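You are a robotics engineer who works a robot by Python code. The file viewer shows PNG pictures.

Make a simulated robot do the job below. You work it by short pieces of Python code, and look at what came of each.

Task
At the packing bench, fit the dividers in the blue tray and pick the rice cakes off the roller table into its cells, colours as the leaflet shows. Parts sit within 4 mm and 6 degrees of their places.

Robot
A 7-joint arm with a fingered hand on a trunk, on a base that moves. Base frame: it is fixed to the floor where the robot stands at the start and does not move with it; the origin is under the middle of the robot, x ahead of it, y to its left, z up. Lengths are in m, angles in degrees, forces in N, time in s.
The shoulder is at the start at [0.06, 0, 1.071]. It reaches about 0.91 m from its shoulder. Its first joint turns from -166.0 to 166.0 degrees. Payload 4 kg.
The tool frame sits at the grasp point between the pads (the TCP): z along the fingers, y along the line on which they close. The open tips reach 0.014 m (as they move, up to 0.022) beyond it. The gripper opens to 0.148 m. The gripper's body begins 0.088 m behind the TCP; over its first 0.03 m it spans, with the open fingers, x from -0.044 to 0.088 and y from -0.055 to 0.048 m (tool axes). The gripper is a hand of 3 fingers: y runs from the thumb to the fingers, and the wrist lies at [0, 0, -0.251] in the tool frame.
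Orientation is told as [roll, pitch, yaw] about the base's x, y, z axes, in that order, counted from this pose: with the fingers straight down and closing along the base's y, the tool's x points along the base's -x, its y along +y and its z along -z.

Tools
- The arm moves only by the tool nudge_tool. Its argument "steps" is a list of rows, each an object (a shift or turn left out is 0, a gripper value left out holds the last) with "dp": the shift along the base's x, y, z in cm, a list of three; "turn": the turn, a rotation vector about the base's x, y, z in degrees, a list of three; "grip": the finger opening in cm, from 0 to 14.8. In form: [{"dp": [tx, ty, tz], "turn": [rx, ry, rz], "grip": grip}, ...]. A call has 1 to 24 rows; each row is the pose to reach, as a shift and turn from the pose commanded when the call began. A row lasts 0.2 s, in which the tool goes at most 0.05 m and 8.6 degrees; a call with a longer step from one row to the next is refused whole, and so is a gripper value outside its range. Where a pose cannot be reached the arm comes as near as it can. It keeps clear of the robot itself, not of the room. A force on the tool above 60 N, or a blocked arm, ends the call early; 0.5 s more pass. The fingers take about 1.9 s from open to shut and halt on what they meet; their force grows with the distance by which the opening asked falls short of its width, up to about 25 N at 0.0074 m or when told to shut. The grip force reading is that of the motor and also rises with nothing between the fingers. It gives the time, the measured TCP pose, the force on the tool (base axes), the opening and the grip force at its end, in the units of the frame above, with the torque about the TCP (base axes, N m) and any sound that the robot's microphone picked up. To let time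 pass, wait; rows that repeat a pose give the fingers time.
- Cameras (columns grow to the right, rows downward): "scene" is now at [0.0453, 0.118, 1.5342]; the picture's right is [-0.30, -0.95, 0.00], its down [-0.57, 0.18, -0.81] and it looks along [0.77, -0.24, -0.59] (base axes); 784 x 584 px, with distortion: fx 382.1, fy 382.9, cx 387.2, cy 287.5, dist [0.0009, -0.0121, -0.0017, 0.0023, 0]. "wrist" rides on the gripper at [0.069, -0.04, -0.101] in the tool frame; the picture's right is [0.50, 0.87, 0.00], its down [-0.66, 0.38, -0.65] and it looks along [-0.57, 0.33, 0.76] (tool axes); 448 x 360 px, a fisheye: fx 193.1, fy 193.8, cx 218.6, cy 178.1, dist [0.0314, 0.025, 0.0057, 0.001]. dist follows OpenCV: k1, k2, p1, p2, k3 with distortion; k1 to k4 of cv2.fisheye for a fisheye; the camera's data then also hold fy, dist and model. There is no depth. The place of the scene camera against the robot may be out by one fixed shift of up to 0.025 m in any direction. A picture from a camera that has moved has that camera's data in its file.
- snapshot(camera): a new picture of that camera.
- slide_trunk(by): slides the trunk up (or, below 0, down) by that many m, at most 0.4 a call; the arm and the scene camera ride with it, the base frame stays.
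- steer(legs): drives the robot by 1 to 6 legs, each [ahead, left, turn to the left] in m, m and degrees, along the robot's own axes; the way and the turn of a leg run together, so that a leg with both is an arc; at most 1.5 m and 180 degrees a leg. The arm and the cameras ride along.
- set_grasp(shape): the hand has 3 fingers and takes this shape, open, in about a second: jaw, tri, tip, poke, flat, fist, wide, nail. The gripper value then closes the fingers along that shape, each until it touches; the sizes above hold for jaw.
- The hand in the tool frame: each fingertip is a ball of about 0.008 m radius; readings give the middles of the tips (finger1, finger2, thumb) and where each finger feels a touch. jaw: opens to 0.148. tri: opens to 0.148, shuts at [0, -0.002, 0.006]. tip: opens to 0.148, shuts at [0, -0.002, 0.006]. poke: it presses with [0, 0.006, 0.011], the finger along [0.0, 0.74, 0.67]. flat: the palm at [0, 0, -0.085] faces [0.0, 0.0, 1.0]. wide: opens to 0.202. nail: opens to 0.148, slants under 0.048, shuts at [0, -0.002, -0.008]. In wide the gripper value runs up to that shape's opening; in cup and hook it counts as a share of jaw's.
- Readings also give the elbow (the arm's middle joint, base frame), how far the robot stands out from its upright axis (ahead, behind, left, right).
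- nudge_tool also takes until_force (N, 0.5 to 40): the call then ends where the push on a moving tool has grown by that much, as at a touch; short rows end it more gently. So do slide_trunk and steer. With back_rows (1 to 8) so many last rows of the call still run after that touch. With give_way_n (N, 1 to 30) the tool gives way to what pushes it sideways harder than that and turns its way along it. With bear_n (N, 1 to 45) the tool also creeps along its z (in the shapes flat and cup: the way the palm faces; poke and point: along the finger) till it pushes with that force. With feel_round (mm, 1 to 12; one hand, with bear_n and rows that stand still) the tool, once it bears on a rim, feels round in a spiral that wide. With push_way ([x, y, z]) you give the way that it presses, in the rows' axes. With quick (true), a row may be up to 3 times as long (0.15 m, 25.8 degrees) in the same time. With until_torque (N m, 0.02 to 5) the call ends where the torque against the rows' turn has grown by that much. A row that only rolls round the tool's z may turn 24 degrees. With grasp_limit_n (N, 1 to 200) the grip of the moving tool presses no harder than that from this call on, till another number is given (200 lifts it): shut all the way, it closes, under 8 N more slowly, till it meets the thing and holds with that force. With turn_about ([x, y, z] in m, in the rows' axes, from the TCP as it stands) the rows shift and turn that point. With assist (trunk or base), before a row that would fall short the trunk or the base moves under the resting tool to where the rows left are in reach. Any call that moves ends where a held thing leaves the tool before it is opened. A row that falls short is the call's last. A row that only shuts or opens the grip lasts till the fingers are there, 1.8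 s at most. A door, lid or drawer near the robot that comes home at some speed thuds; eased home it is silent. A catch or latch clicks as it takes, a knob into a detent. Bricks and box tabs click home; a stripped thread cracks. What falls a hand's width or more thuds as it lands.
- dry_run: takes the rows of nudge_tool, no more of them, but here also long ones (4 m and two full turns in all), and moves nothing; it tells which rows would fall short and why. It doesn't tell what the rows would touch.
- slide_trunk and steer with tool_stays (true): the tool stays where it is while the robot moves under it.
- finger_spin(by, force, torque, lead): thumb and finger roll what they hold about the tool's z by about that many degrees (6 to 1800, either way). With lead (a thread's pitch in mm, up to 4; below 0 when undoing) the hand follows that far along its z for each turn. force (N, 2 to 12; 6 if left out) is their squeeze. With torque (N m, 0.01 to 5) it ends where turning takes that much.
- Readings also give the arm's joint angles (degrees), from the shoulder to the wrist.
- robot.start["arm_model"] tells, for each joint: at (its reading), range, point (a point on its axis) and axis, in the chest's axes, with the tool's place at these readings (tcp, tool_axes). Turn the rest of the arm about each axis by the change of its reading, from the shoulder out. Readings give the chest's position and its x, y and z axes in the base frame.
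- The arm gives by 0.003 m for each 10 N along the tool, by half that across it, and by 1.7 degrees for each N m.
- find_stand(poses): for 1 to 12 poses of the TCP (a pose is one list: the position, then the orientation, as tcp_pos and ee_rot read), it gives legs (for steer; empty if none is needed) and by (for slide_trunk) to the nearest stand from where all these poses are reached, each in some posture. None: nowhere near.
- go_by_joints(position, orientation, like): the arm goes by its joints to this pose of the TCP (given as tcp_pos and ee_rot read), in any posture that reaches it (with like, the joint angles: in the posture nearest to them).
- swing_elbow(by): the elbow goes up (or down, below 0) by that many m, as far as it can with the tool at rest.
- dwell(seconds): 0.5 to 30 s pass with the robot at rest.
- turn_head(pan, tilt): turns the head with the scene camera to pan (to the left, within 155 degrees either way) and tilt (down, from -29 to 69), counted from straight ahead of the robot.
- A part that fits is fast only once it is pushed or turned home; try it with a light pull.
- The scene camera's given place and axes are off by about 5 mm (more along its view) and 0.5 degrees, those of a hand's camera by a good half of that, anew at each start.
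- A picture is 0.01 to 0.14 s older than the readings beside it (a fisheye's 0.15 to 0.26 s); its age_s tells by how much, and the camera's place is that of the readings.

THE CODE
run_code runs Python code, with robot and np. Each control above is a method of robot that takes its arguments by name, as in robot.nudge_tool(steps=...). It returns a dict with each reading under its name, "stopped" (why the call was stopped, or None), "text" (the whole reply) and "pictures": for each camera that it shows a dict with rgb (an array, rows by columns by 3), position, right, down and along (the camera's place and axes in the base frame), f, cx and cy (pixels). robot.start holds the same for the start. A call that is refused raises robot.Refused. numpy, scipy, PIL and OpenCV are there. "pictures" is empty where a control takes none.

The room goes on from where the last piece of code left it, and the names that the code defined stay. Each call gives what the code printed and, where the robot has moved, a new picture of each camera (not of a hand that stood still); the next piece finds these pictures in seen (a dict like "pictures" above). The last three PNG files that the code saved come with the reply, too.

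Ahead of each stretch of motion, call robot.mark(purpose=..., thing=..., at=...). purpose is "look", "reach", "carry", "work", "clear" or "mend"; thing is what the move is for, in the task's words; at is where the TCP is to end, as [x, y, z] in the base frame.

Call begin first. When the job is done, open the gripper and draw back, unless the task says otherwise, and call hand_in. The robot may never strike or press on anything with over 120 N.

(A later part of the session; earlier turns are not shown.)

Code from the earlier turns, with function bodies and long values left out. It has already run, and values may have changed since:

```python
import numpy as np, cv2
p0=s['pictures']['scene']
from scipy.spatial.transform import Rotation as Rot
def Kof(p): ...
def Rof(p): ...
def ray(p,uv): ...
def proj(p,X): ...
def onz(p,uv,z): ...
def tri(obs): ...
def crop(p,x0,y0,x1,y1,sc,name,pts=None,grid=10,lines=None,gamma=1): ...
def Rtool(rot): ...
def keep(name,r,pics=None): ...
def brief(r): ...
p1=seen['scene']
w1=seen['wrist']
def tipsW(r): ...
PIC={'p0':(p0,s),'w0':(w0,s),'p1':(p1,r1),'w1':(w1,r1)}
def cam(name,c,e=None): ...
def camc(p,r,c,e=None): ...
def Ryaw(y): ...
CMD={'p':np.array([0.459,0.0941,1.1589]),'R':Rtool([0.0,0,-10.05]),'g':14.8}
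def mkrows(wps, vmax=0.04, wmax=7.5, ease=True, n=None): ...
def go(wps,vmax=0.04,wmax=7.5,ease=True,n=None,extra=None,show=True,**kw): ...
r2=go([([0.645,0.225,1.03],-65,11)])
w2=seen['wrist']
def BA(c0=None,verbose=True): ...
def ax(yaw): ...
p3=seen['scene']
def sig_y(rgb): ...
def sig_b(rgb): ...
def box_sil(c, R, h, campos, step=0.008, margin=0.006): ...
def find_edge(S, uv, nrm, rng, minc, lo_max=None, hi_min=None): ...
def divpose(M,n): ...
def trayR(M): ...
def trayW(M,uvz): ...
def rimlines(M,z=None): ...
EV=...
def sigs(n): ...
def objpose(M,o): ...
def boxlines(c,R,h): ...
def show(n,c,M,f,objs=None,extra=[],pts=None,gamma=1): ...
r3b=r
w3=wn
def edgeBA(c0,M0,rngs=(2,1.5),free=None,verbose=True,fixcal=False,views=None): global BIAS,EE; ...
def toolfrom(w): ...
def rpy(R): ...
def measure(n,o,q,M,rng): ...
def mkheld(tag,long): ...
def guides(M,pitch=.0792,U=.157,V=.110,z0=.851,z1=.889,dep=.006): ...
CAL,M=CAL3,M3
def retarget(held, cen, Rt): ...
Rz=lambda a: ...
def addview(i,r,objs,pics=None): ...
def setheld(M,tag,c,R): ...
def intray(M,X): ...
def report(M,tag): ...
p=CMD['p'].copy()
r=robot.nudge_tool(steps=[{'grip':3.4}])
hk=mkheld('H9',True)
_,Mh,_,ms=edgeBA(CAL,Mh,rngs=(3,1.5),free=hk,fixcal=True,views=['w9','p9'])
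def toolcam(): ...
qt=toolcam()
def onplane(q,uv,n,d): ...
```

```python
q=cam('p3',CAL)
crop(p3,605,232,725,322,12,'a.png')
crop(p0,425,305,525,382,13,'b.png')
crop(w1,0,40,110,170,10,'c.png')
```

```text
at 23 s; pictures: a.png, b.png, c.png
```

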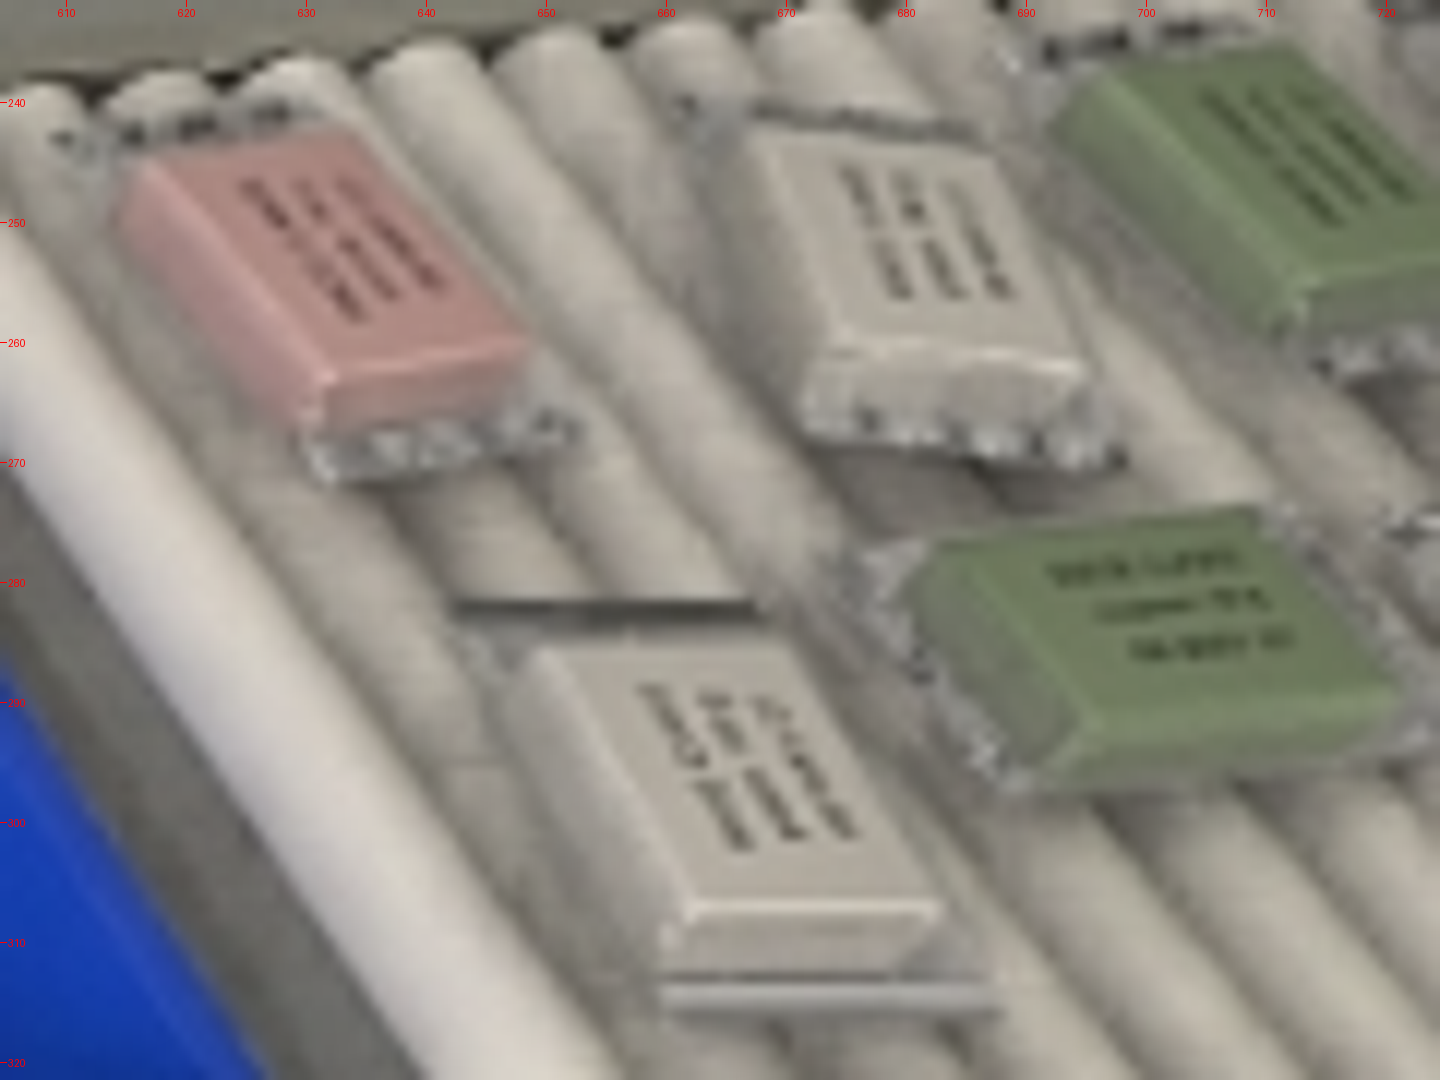

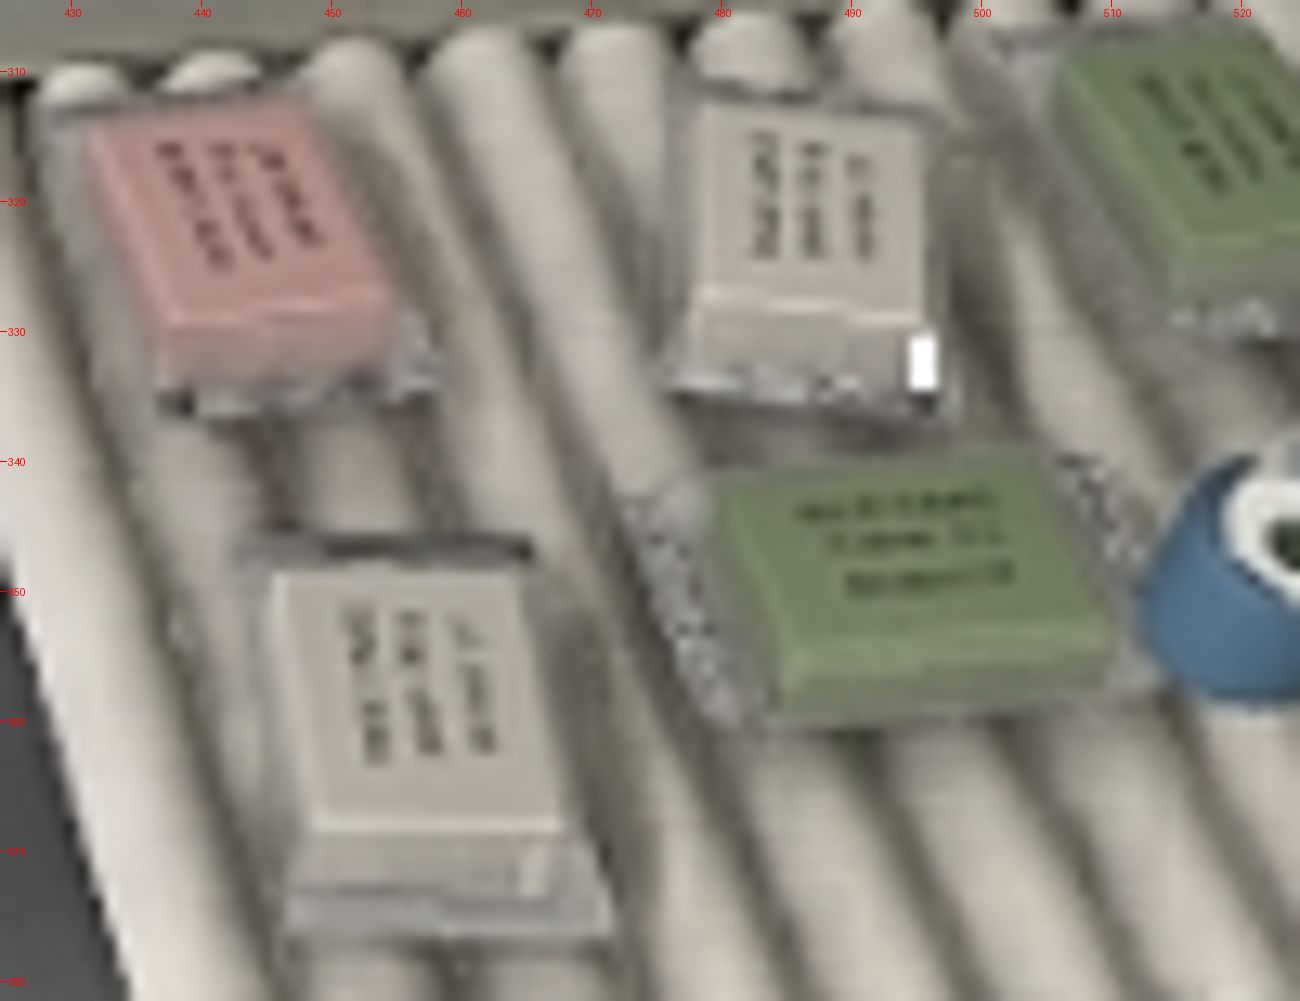

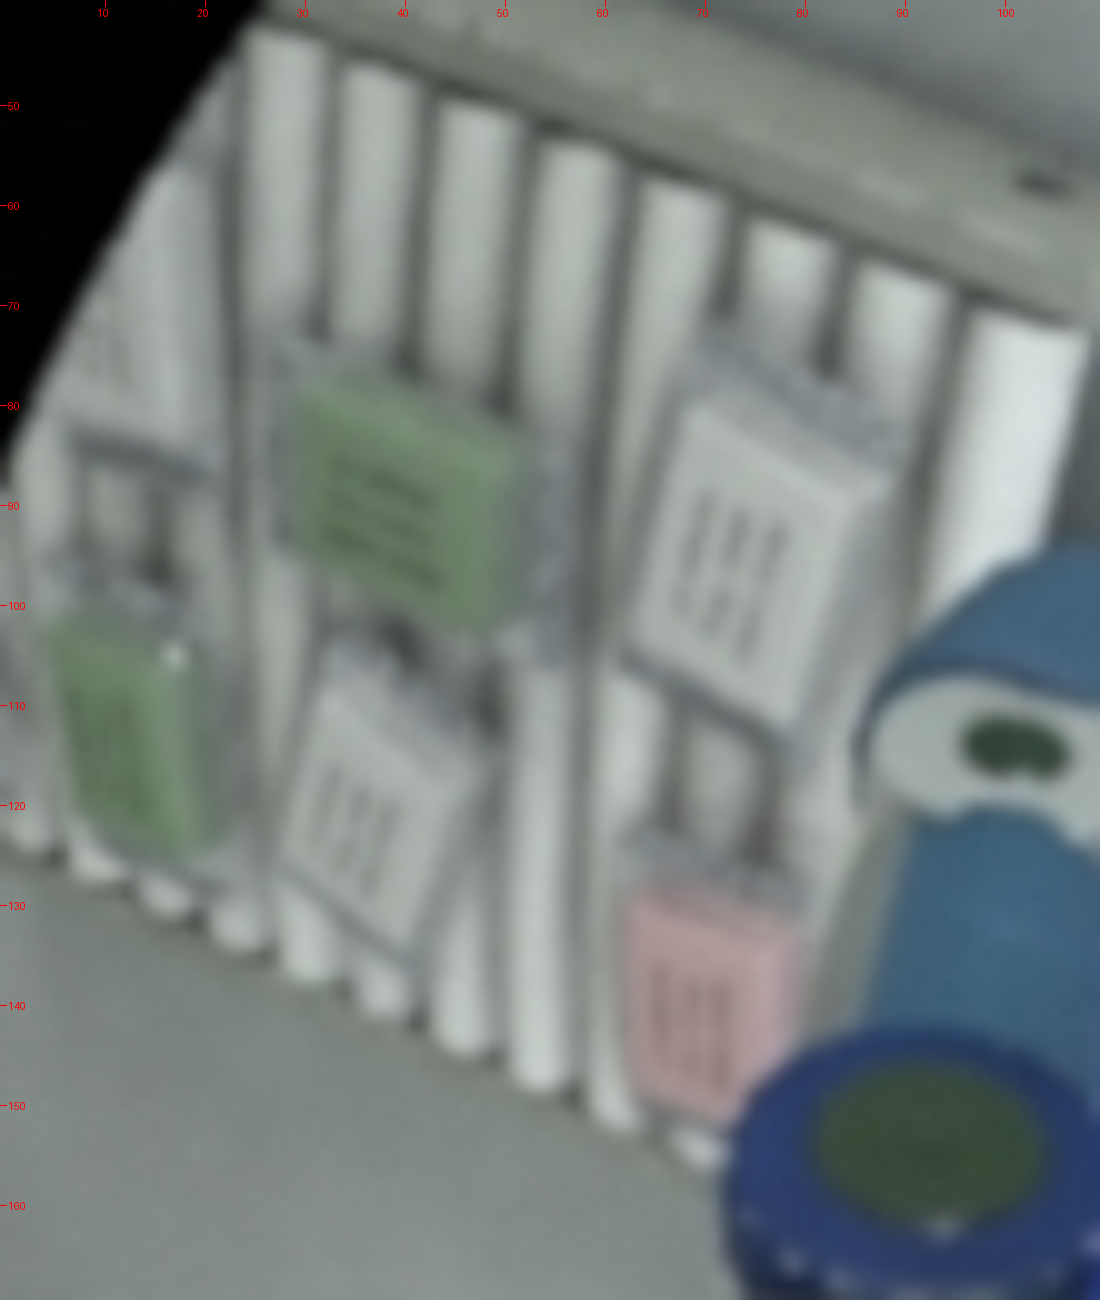

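```python
q0=cam('p0',CAL,EE['p0']); q3=cam('p3',CAL); qw=cam('w1',CAL)
for name,A,B in(('pink',[(431.5,314),(447.3,312.2),(454.8,326.8),(437.3,329.3)],[(616.5,244.5),(633.3,242),(648.8,260),(631.3,263)]),
                ('white',[(445.7,348.3),(464.3,348.3),(467.8,367.8),(448.5,368)],[(649,285.5),(669.5,285),(683,307),(661.5,307.2)])):
    P=np.array([tri([(q0,a),(q3,b)])[0] for a,b in zip(A,B)]); print(name,P,np.linalg.norm(P-np.roll(P,1,0),axis=1))
    P=onz(q0,A,.921); print(np.linalg.norm(P-np.roll(P,1,0),axis=1))
P=onz(q0,[(443,346.5),(465.5,346.5),(471.8,376.3),(446.3,375.8)],.911); print('wrap',np.linalg.norm(P-np.roll(P,1,0),axis=1))
print(tri([(q0,(437.5,391.5)),(q3,(654,334))]))
```

```text
pink [[ 0.7051 -0.1879  0.9225]
 [ 0.6993 -0.2273  0.9229]
 [ 0.6455 -0.2217  0.9225]
 [ 0.6489 -0.1786  0.924 ]] [0.057  0.0398 0.0541 0.0432]
[0.0551 0.04   0.0538 0.0428]
white [[ 0.5894 -0.173   0.9212]
 [ 0.5769 -0.2119  0.9218]
 [ 0.524  -0.1932  0.9229]
 [ 0.5373 -0.1557  0.921 ]] [0.0549 0.0409 0.0561 0.0398]
[0.0566 0.041  0.056  0.0403]
wrap [0.0842 0.0506 0.0854 0.0527]
(array([ 0.4999, -0.1158,  0.9039]), [array([-0. ,  0.1]), array([ 0. , -0.2])])
at 23 s; pictures: none, as the robot has not moved
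```

```python
crop(p1,295,285,385,400,10,'a.png',gamma=.5)
crop(p0,105,365,195,445,12,'b.png',gamma=.5)
crop(w2,305,0,405,125,9,'c.png',gamma=.5)
```

```text
at 23 s; pictures: a.png, b.png, c.png
```

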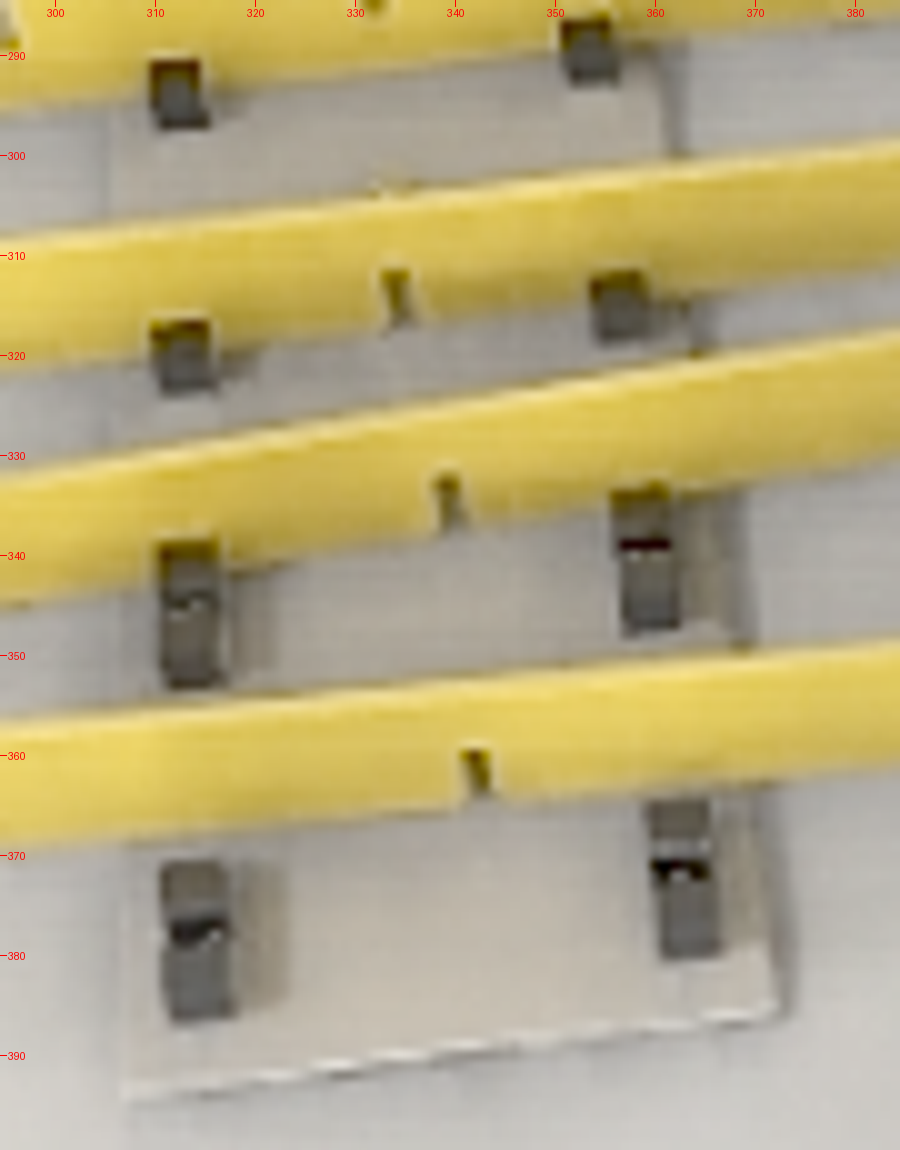

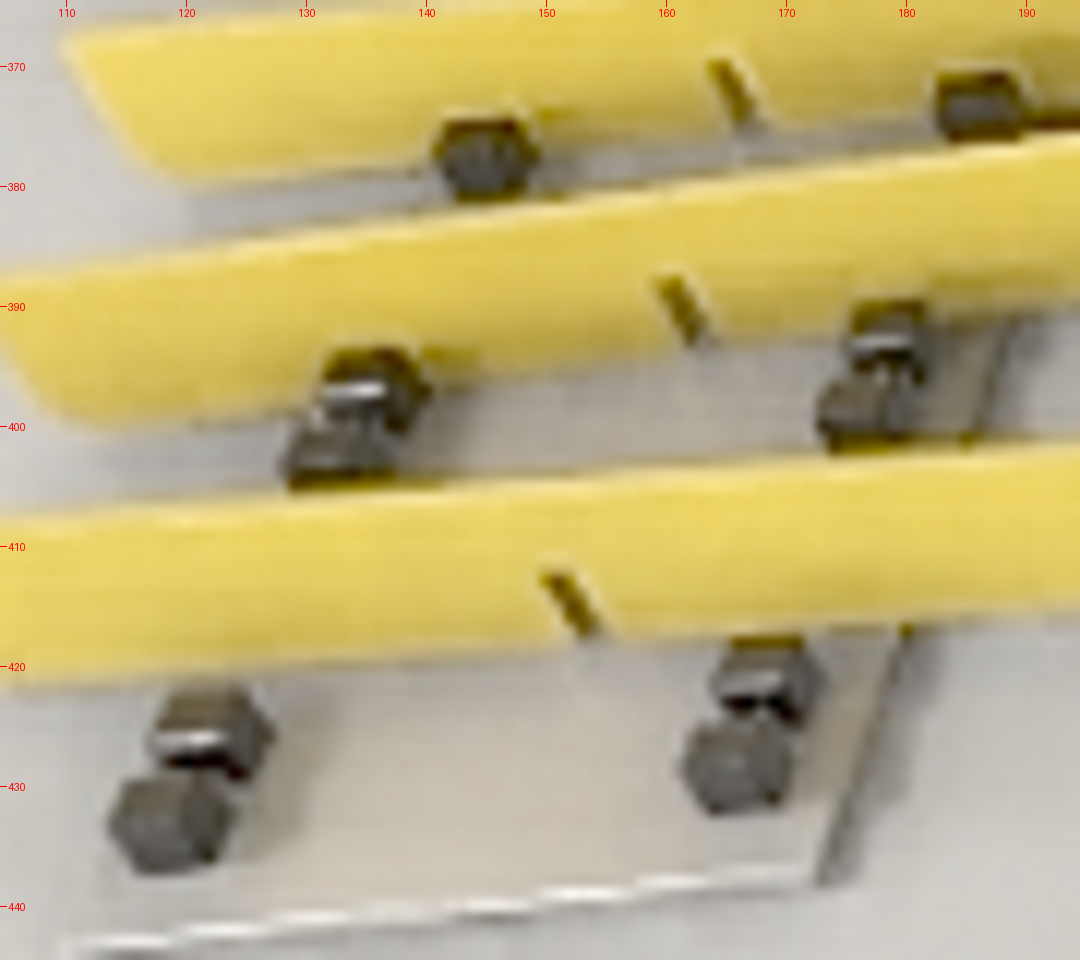

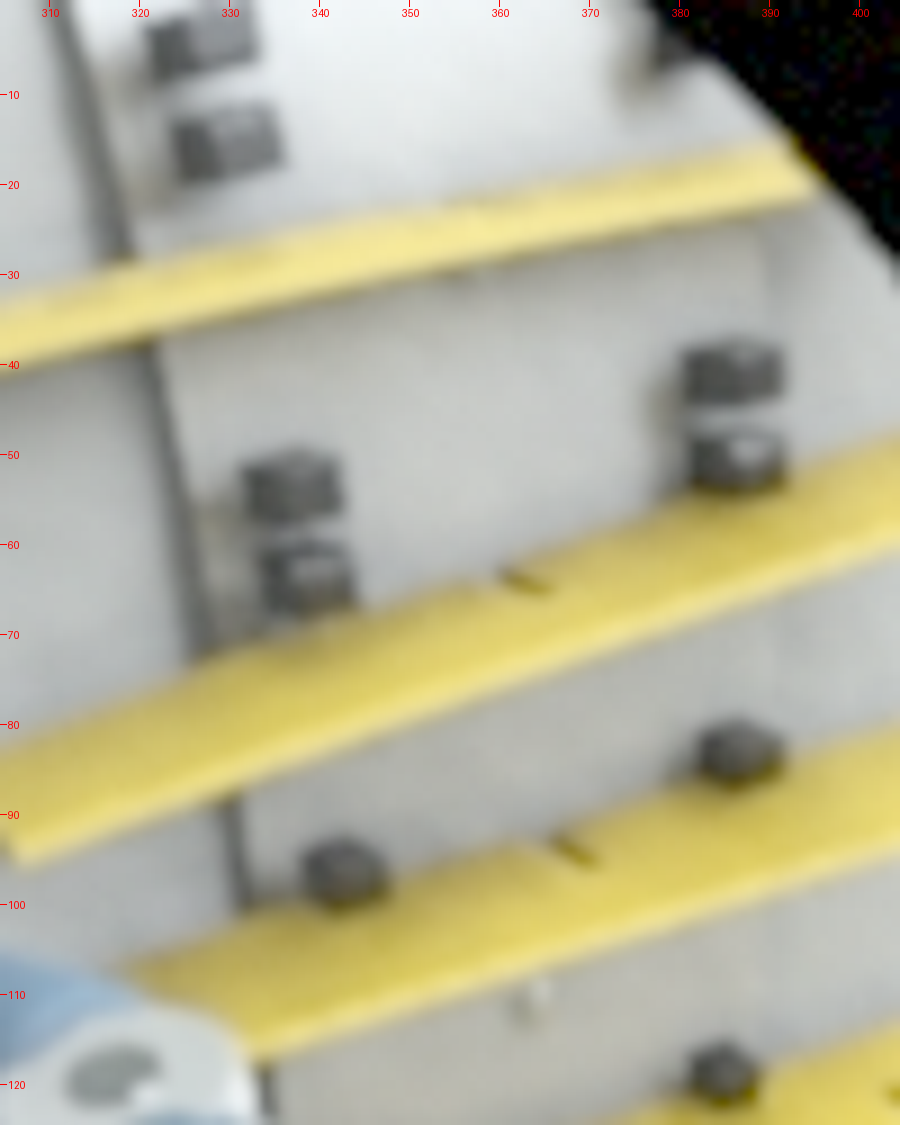

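```python
def grip_pose(n,M,off=0.045):
    a=M[n+'a']; yaw=np.degrees(a)-180; ex,ey=ax(yaw)
    return np.array([M[n+'x'],M[n+'y'],0])+off*ex+0.003*ey,yaw
tp,Rr=toolfrom(seen['wrist']); print(tp,rpy(Rr))
CMD.update(p=np.array([0.6776,0.0746,0.8832]),R=Rtool([-4.7,-1.0,-99.3]))
g,yaw=grip_pose('d1',M); print(g,yaw)
robot.mark(purpose='reach',thing='cross divider',at=[g[0],g[1],0.887])
c0=CMD['p']
r=go([(c0+[0,0,0.04],CMD['R']),(c0+[0,0.03,0.085],-100),([g[0],g[1]-0.06,0.965],yaw),([g[0],g[1],0.945],yaw),([g[0],g[1],0.92],yaw)],vmax=0.04,extra=[{},{}])
```

```text
[0.6788 0.0735 0.8821] [ -4.5885  -0.9949 -99.3927]
[0.6626 0.4895 0.    ] -102.18493744604018
time_s: 26.2
tcp_pos: [0.6627, 0.4884, 0.9206]
ee_rot: [-0.3, 0.1, -102.1]
force: [0.2, 0.6, 0.3]
mean force: [-0.06, 0.46, -0.5]
torque: [-0.01, -0.03, -0.01]
width: 0.0338
grip_force: 0.0
shape: jaw
fingertips: [[0.0215, 0.0133, 0.0053], [-0.0223, 0.0114, 0.0053], [0.0002, -0.0253, 0.0056]]
joint angles: [-54.3, 24.6, -26.2, 111.2, 14.8, 47.7, 22.0]
elbow: [0.4074, 0.4309, 1.3615]
joints allow a turn about the tool's z of: [190.0, -260.0]
trunk travel left (down, up): [-0.507, 0.083]
robot x, y, heading: [0.2159, 0.338, -10.1]
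stands out: [0.469, 0.348, 0.326, 0.324]
chest position: [0.2151, 0.3371, 1.072]
chest axes: [[0.9845, -0.1756, 0.0001], [0.1756, 0.9845, -0.0002], [-0.0001, 0.0002, 1.0]]
head pan, tilt: [-8.1, 49.9]
cmd [0.6626 0.4895 0.92  ] err mm [ 0.1 -1.1  0.6]
at 26 s; pictures: scene, wrist
```

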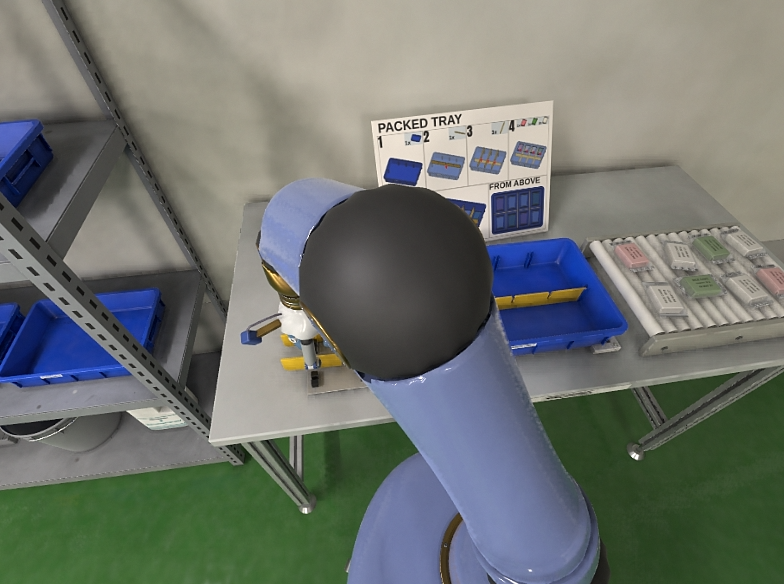

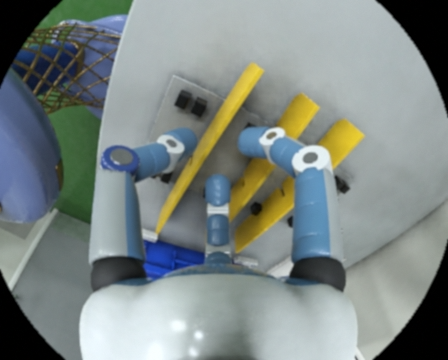

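```python
r10=r; addview(10,r,['d1','d2','d3']); EV['p10']=['H9','tray']
print(toolfrom(seen['wrist'])[0],rpy(toolfrom(seen['wrist'])[1]))
M.update({k:Mh[k] for k in hk}); setheld(M,'H9',[M['tx'],M['ty'],0.870],Rz(M['ta']))
_,Mt,_,ms=edgeBA(CAL,M,rngs=(3,1.5),free=hk,fixcal=True,views=['w9','p9','p10','w10']); report(Mt,'H9')
EE['w10']*=0
show('w10',CAL,Mt,(90,40,390,280,4.5,'a.png'),pts=tipsW(r)); show('p10',CAL,Mt,(490,260,620,330,10,'c.png'),objs=[],gamma=.6)
```

```text
[0.6634 0.4875 0.9208] [  -0.2311    0.0212 -102.0832]
{('w9', 'H9'): (51, 0.02, 0.1), ('w9', 'tray'): (21, 0.02, 0.15), ('p9', 'H9'): (26, -0.04, 0.1), ('p9', 'tray'): (10, -0.01, 0.15), ('p10', 'H9'): (51, -0.0, 0.05), ('p10', 'tray'): (38, 0.02, 0.1), ('w10', 'd1'): (88, 0.04, 0.09), ('w10', 'd2'): (36, 0.05, 0.13), ('w10', 'd3'): (51, -0.2, 0.2)}
{'w9': ([1.4, -0.4, -0.9], [0.04, -0.07, -0.02]), 'p9': ([0.2, 0.0, 0.1], [-0.05, 0.03, 0.02]), 'p10': ([0.2, 0.1, 0.1], [-0.06, 0.04, 0.01]), 'w10': ([1.1, -0.6, -0.2], [-0.01, 0.02, -0.1])}
{'H9x': (0.6724, 0.4), 'H9y': (0.0825, 1.1), 'H9z': (0.8716, 0.8), 'H9a': (80.05, 2.3), 'H9p': (-0.39, 5.9), 'H9l': (0.97, 9.1)}
ends (u,v,z) mm: +bottom,+top,-bottom,-top
 [[ 163.6   -2.6  853.9]
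 [ 163.4   -2.   891.4]
 [-149.9   -1.5  851.7]
 [-150.2   -0.8  889.3]]
at 26 s; pictures: a.png, c.png
```

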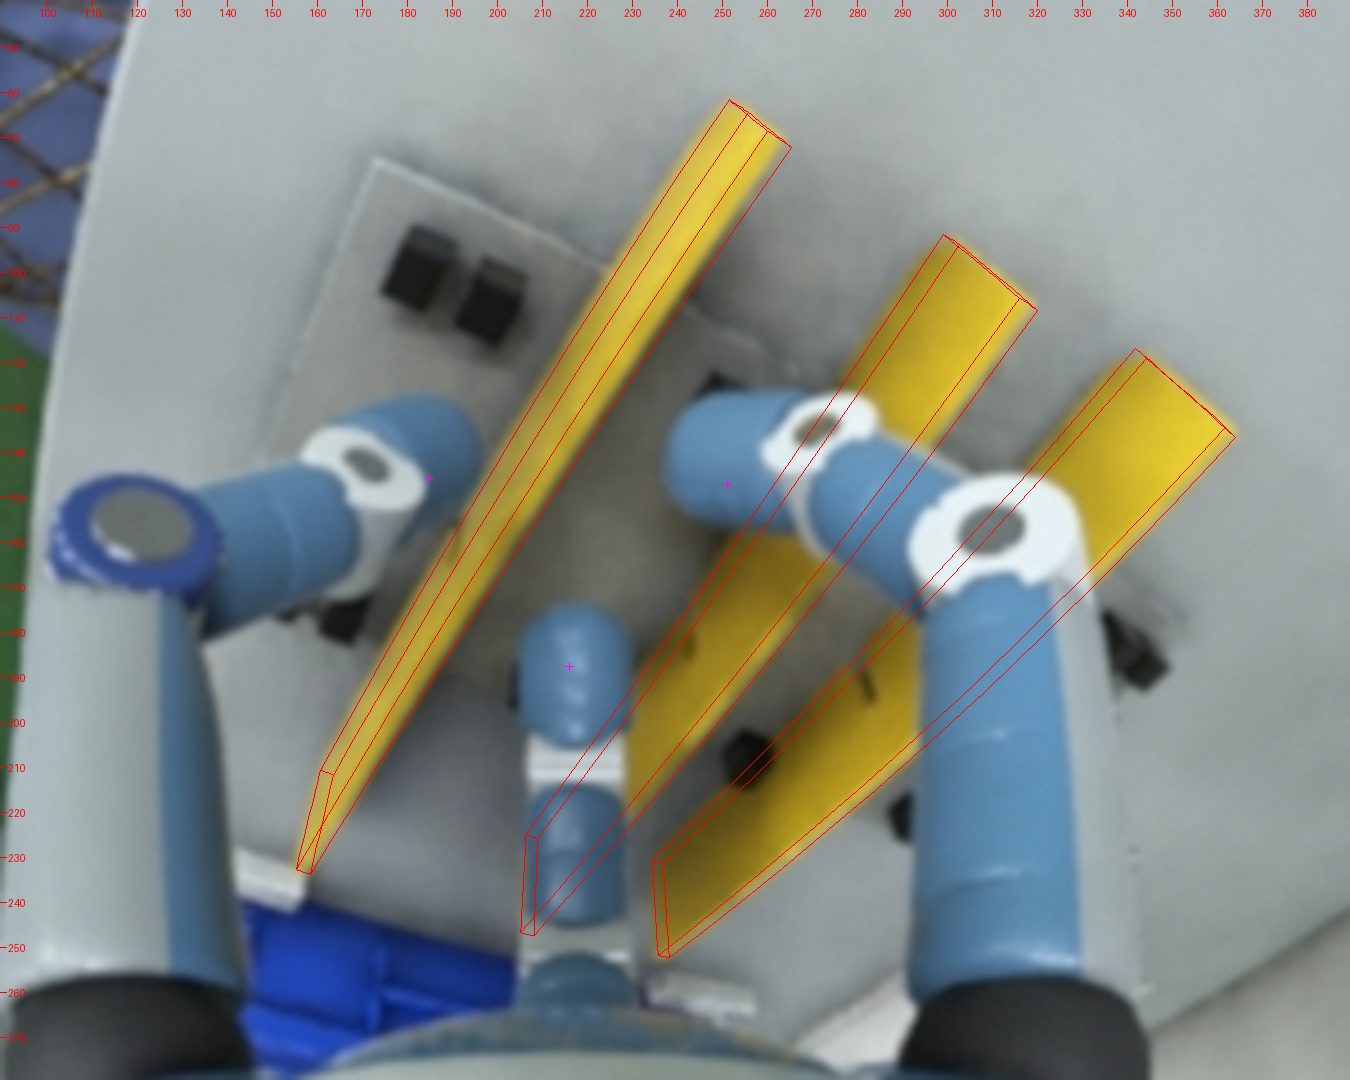

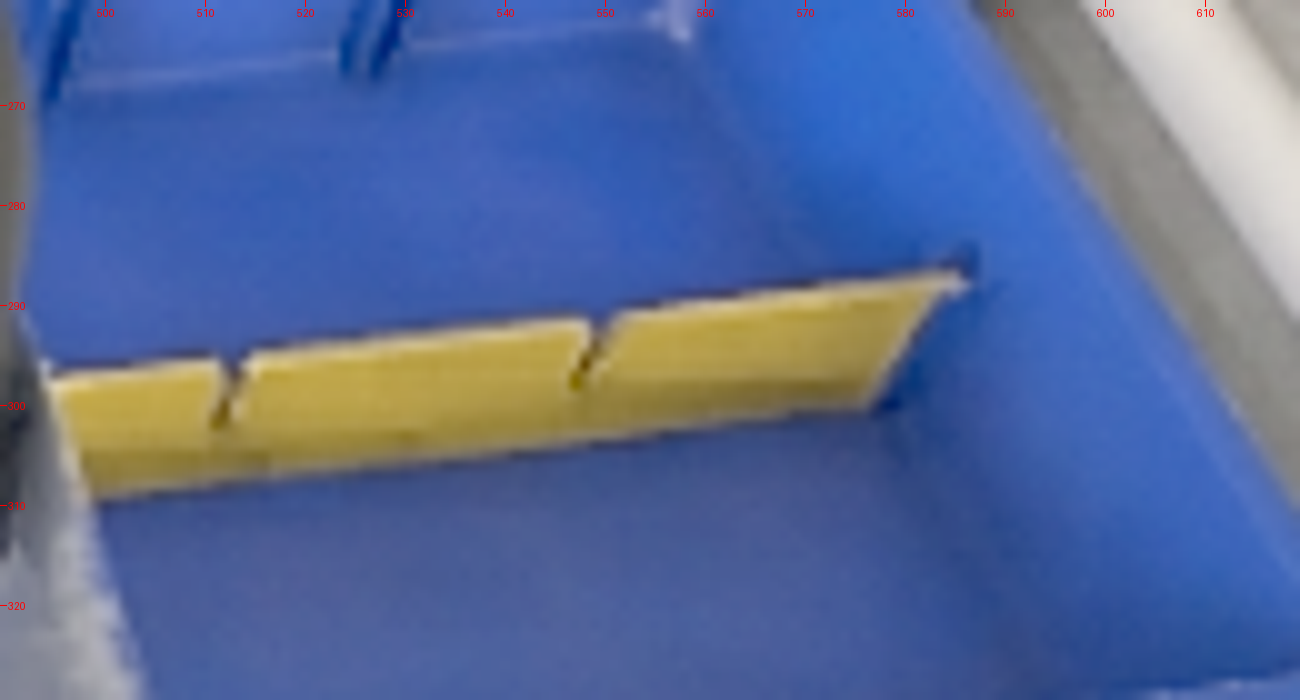

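```python
ex,ey=ax(yaw); p=g-0.0015*ey+0.001*ex; 
r=go([([p[0],p[1],0.905],yaw),([p[0],p[1],0.8865],yaw)],vmax=0.014,extra=[{'grip':0},{'grip':0},{'grip':0}],grasp_limit_n=16)
```

```text
time_s: 29.2
tcp_pos: [0.6618, 0.4905, 0.8858]
ee_rot: [-0.3, 0.2, -102.1]
force: [-0.6, 0.6, 0.2]
mean force: [0.27, 0.09, 0.45]
torque: [0.01, -0.01, -0.01]
width: 0.0046
grip_force: 16.0
shape: jaw
fingertips: [[0.0049, 0.0043, 0.0048], [-0.0056, 0.0038, 0.0038], [0.0003, -0.011, 0.0052]]
touch: [[0.0025, 0.0017, 0.0055], -, [0.0002, -0.0059, 0.0049]]
joint angles: [-52.8, 28.2, -24.2, 112.7, 17.1, 42.7, 20.3]
elbow: [0.4253, 0.4436, 1.3531]
joints allow a turn about the tool's z of: [190.0, -260.0]
trunk travel left (down, up): [-0.507, 0.083]
robot x, y, heading: [0.2159, 0.338, -10.1]
stands out: [0.468, 0.347, 0.326, 0.324]
chest position: [0.2153, 0.337, 1.0719]
chest axes: [[0.9845, -0.1756, -0.0001], [0.1756, 0.9845, -0.0001], [0.0001, 0.0001, 1.0]]
head pan, tilt: [-8.1, 50.0]
cmd [0.6613 0.4908 0.8865] err mm [ 0.5 -0.3 -0.7]
at 29 s; pictures: scene, wrist
```

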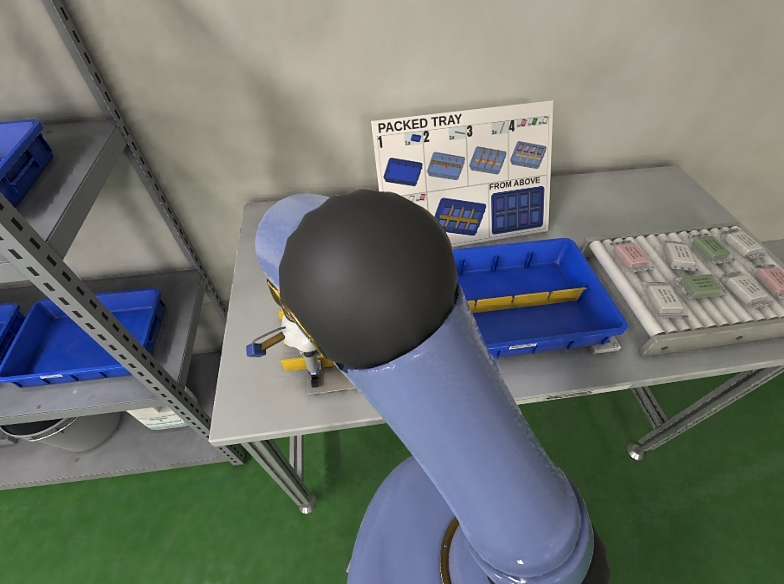

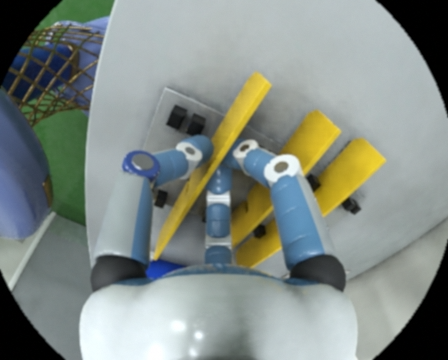

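```python
r11=r; addview(11,r,['H11']); EV['p11']=['H9','tray']; hk=mkheld('H11',False); Mh=dict(M); setheld(Mh,'H11',*objpose(M,'d1')[:2])
_,Mh,_,ms=edgeBA(CAL,Mh,rngs=(4,2,1.5),free=hk,fixcal=True,views=['w11'])
def intool(M,tag,w):
    t,Rt=toolfrom(w); c,R,h=objpose(M,tag); return Rt.T@(c-t),Rt.T@R
ci,Ri=intool(Mh,'H11',seen['wrist']); print(ci,Rot.from_matrix(Ri@np.diag([1,-1,-1.])).as_rotvec(degrees=True))
q=cam('p11',CAL)
crop(q,460,280,600,320,11,'a.png',pts=proj(q,trayW(M,[[u,v,z] for u in(-.0795,0,.0795) for v,z in((0,.889),(-.002,.870))])),gamma=.7)
PITCH=0.0795
def cross_target(u,z): return trayW(M,[u,0,z])[0],Rz(M['ta']+np.pi/2)
def toolfor(ci,Ri,c,R):
    Rt=R@Ri.T; return c-Rt@ci,Rt
ci0=np.array([-0.0455,-0.003,0.0137]); Ri0=np.diag([1,-1,-1.])
tp,Rt=toolfor(ci0,Ri0,*cross_target(-PITCH,0.9425)); print(tp,rpy(Rt))
```

```text
{('w11', 'H11'): (71, 0.03, 0.09)}
{'w11': ([-0.0, 0.0, -0.0], [-0.0, 0.0, -0.0])}
{'H11x': (0.6504, 0.7), 'H11y': (0.4459, 0.6), 'H11z': (0.8707, 1.7), 'H11a': (79.7, 3.3), 'H11p': (0.0, 10.3), 'H11l': (-0.31, 6.9)}
[-0.0461 -0.003   0.0153] [-0.5049 -0.2398 -1.8381]
[0.6146 0.0083 0.9562] [  0.       0.     -10.1597]
at 29 s; pictures: a.png
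```

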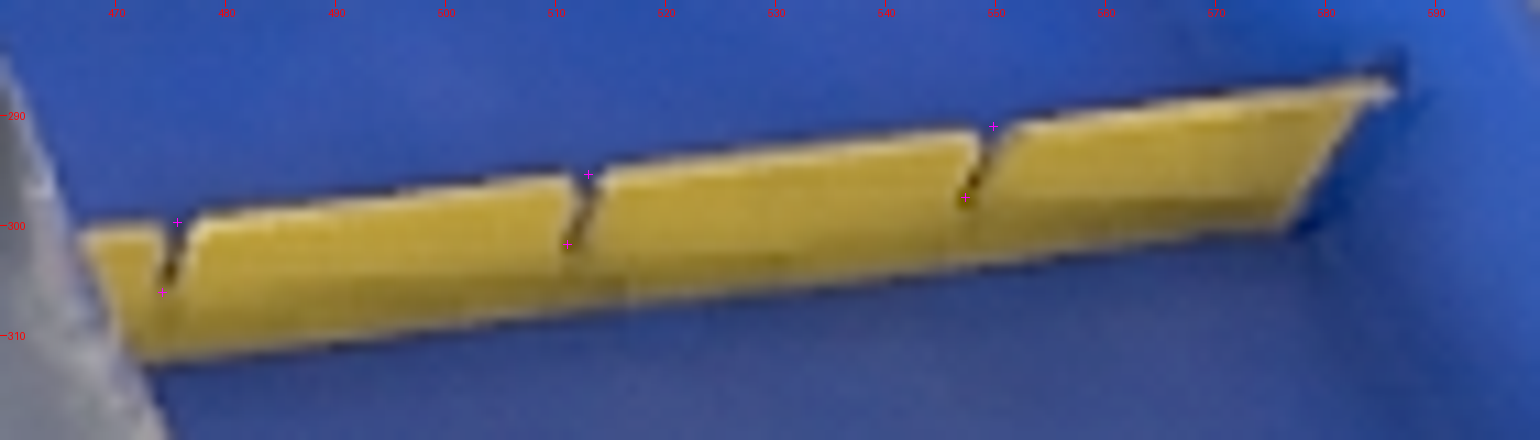

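```python
def carry_cross(u,ci,Ri,lean=0):
    tp,Rt=toolfor(ci,Ri,*cross_target(u,0.943)); yw=rpy(Rt)[2]
    robot.mark(purpose='carry',thing='cross divider',at=[tp[0],tp[1],0.885])
    c0=CMD['p'].copy(); y0=rpy(CMD['R'])[2]
    mid=c0+(tp-c0)*0.12; mid[2]=0.98; pre=c0+(tp-c0)*0.92; pre[2]=0.98
    rows,p,R,gg=mkrows([(c0+[0,0,0.065],CMD['R']),(mid,y0+8),(pre,yw-5),(tp,Ryaw(yw))],vmax=0.04,wmax=7.5)
    rows=[{'dp':[0,0,0.6],'turn':[0,0,0]}]+rows+[rows[-1]]*2
    print(len(rows))
    r=robot.nudge_tool(steps=rows); CMD.update(p=p,R=R); print(r['text']); return r
r=carry_cross(-PITCH,ci,Ri)
```

```text
19
time_s: 33.1
tcp_pos: [0.6148, 0.0088, 0.9572]
ee_rot: [-0.1, 0.3, -11.9]
force: [-0.2, -0.6, -0.5]
mean force: [0.25, -0.45, -0.2]
torque: [0.02, 0.02, 0.01]
width: 0.0046
grip_force: 15.3
shape: jaw
fingertips: [[0.0049, 0.0043, 0.0048], [-0.0056, 0.0038, 0.0038], [0.0001, -0.0102, 0.0047]]
touch: [-, -, [0.0005, -0.0049, 0.005]]
joint angles: [10.3, 28.2, -29.4, 98.8, 15.8, 57.3, -133.7]
elbow: [0.4428, 0.2469, 1.3532]
joints allow a turn about the tool's z of: [340.0, -50.0]
trunk travel left (down, up): [-0.507, 0.083]
robot x, y, heading: [0.2159, 0.338, -10.1]
stands out: [0.507, 0.347, 0.326, 0.324]
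chest position: [0.214, 0.3381, 1.0726]
chest axes: [[0.9845, -0.1756, -0.0002], [0.1756, 0.9845, 0.0], [0.0002, 0.0, 1.0]]
head pan, tilt: [-8.1, 50.0]
at 33 s; pictures: scene, wrist
```

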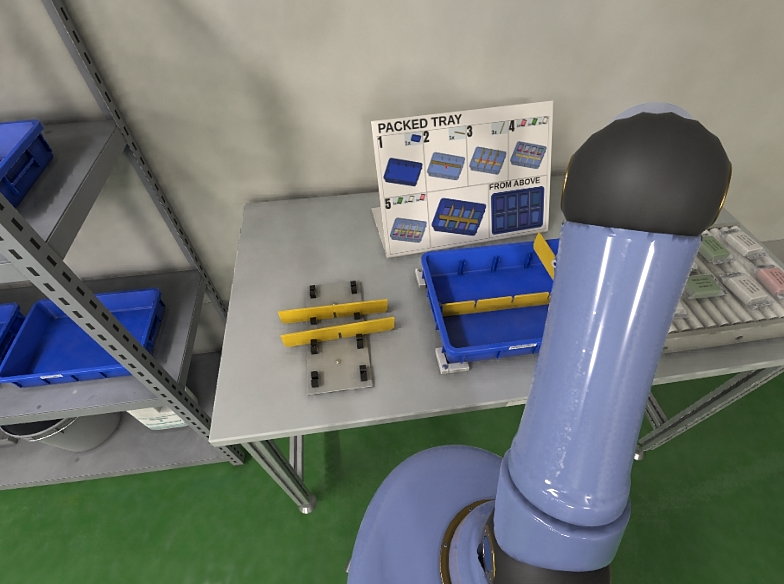

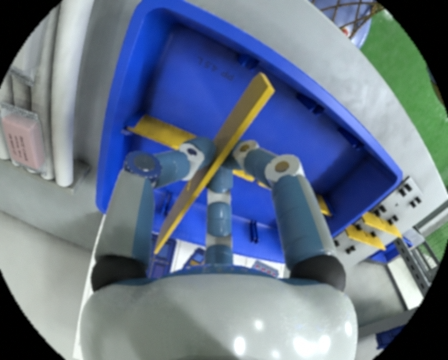

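```python
def fit_held(i,r,ci,Ri,rngs=(6,4,2,1.5),showit=True,scene=True):
    tag='H%s'%i; addview(i,r,[tag,'tray']); hk=mkheld(tag,False); Mh=dict(M)
    t,Rt=toolfrom(seen['wrist']); setheld(Mh,tag,t+Rt@ci,Rt@Ri)
    _,Mh,_,ms=edgeBA(CAL,Mh,rngs=rngs,free=hk,fixcal=True,views=['w%s'%i]+(['p%s'%i] if scene else [])); report(Mh,tag)
    a,b=intool(Mh,tag,seen['wrist']); print('in tool',a,Rot.from_matrix(b@np.diag([1,-1,-1.])).as_rotvec(degrees=True))
    if showit:
        show('w%s'%i,CAL,Mh,(80,0,400,280,4.3,'a.png'),extra=guides(M,PITCH),gamma=.7); show('p%s'%i,CAL,Mh,(410,220,635,365,6,'b.png'),extra=guides(M,PITCH))
    return objpose(Mh,tag),a,b
held,ci,Ri=fit_held(12,r,ci,Ri)
```

```text
{('w12', 'H12'): (32, -0.03, 0.11), ('w12', 'tray'): (68, -0.03, 0.12), ('p12', 'H12'): (36, -0.02, 0.05), ('p12', 'tray'): (23, 0.03, 0.09)}
{'w12': ([2.1, 1.0, -0.1], [0.11, -0.04, -0.0]), 'p12': ([0.2, 0.0, 0.2], [-0.05, 0.02, 0.03])}
{'H12x': (0.6605, 0.3), 'H12y': (-0.0022, 0.4), 'H12z': (0.941, 0.9), 'H12a': (169.6, 2.9), 'H12p': (-3.84, 7.2), 'H12l': (-3.18, 12.3)}
ends (u,v,z) mm: +bottom,+top,-bottom,-top
 [[ -77.3 -108.8  929.7]
 [ -79.4 -106.3  967.1]
 [ -78.2  109.3  915. ]
 [ -80.3  111.8  952.4]]
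in tool [-0.0472 -0.0011  0.0152] [-3.2069  3.6818 -1.5122]
at 33 s; pictures: a.png, b.png
```

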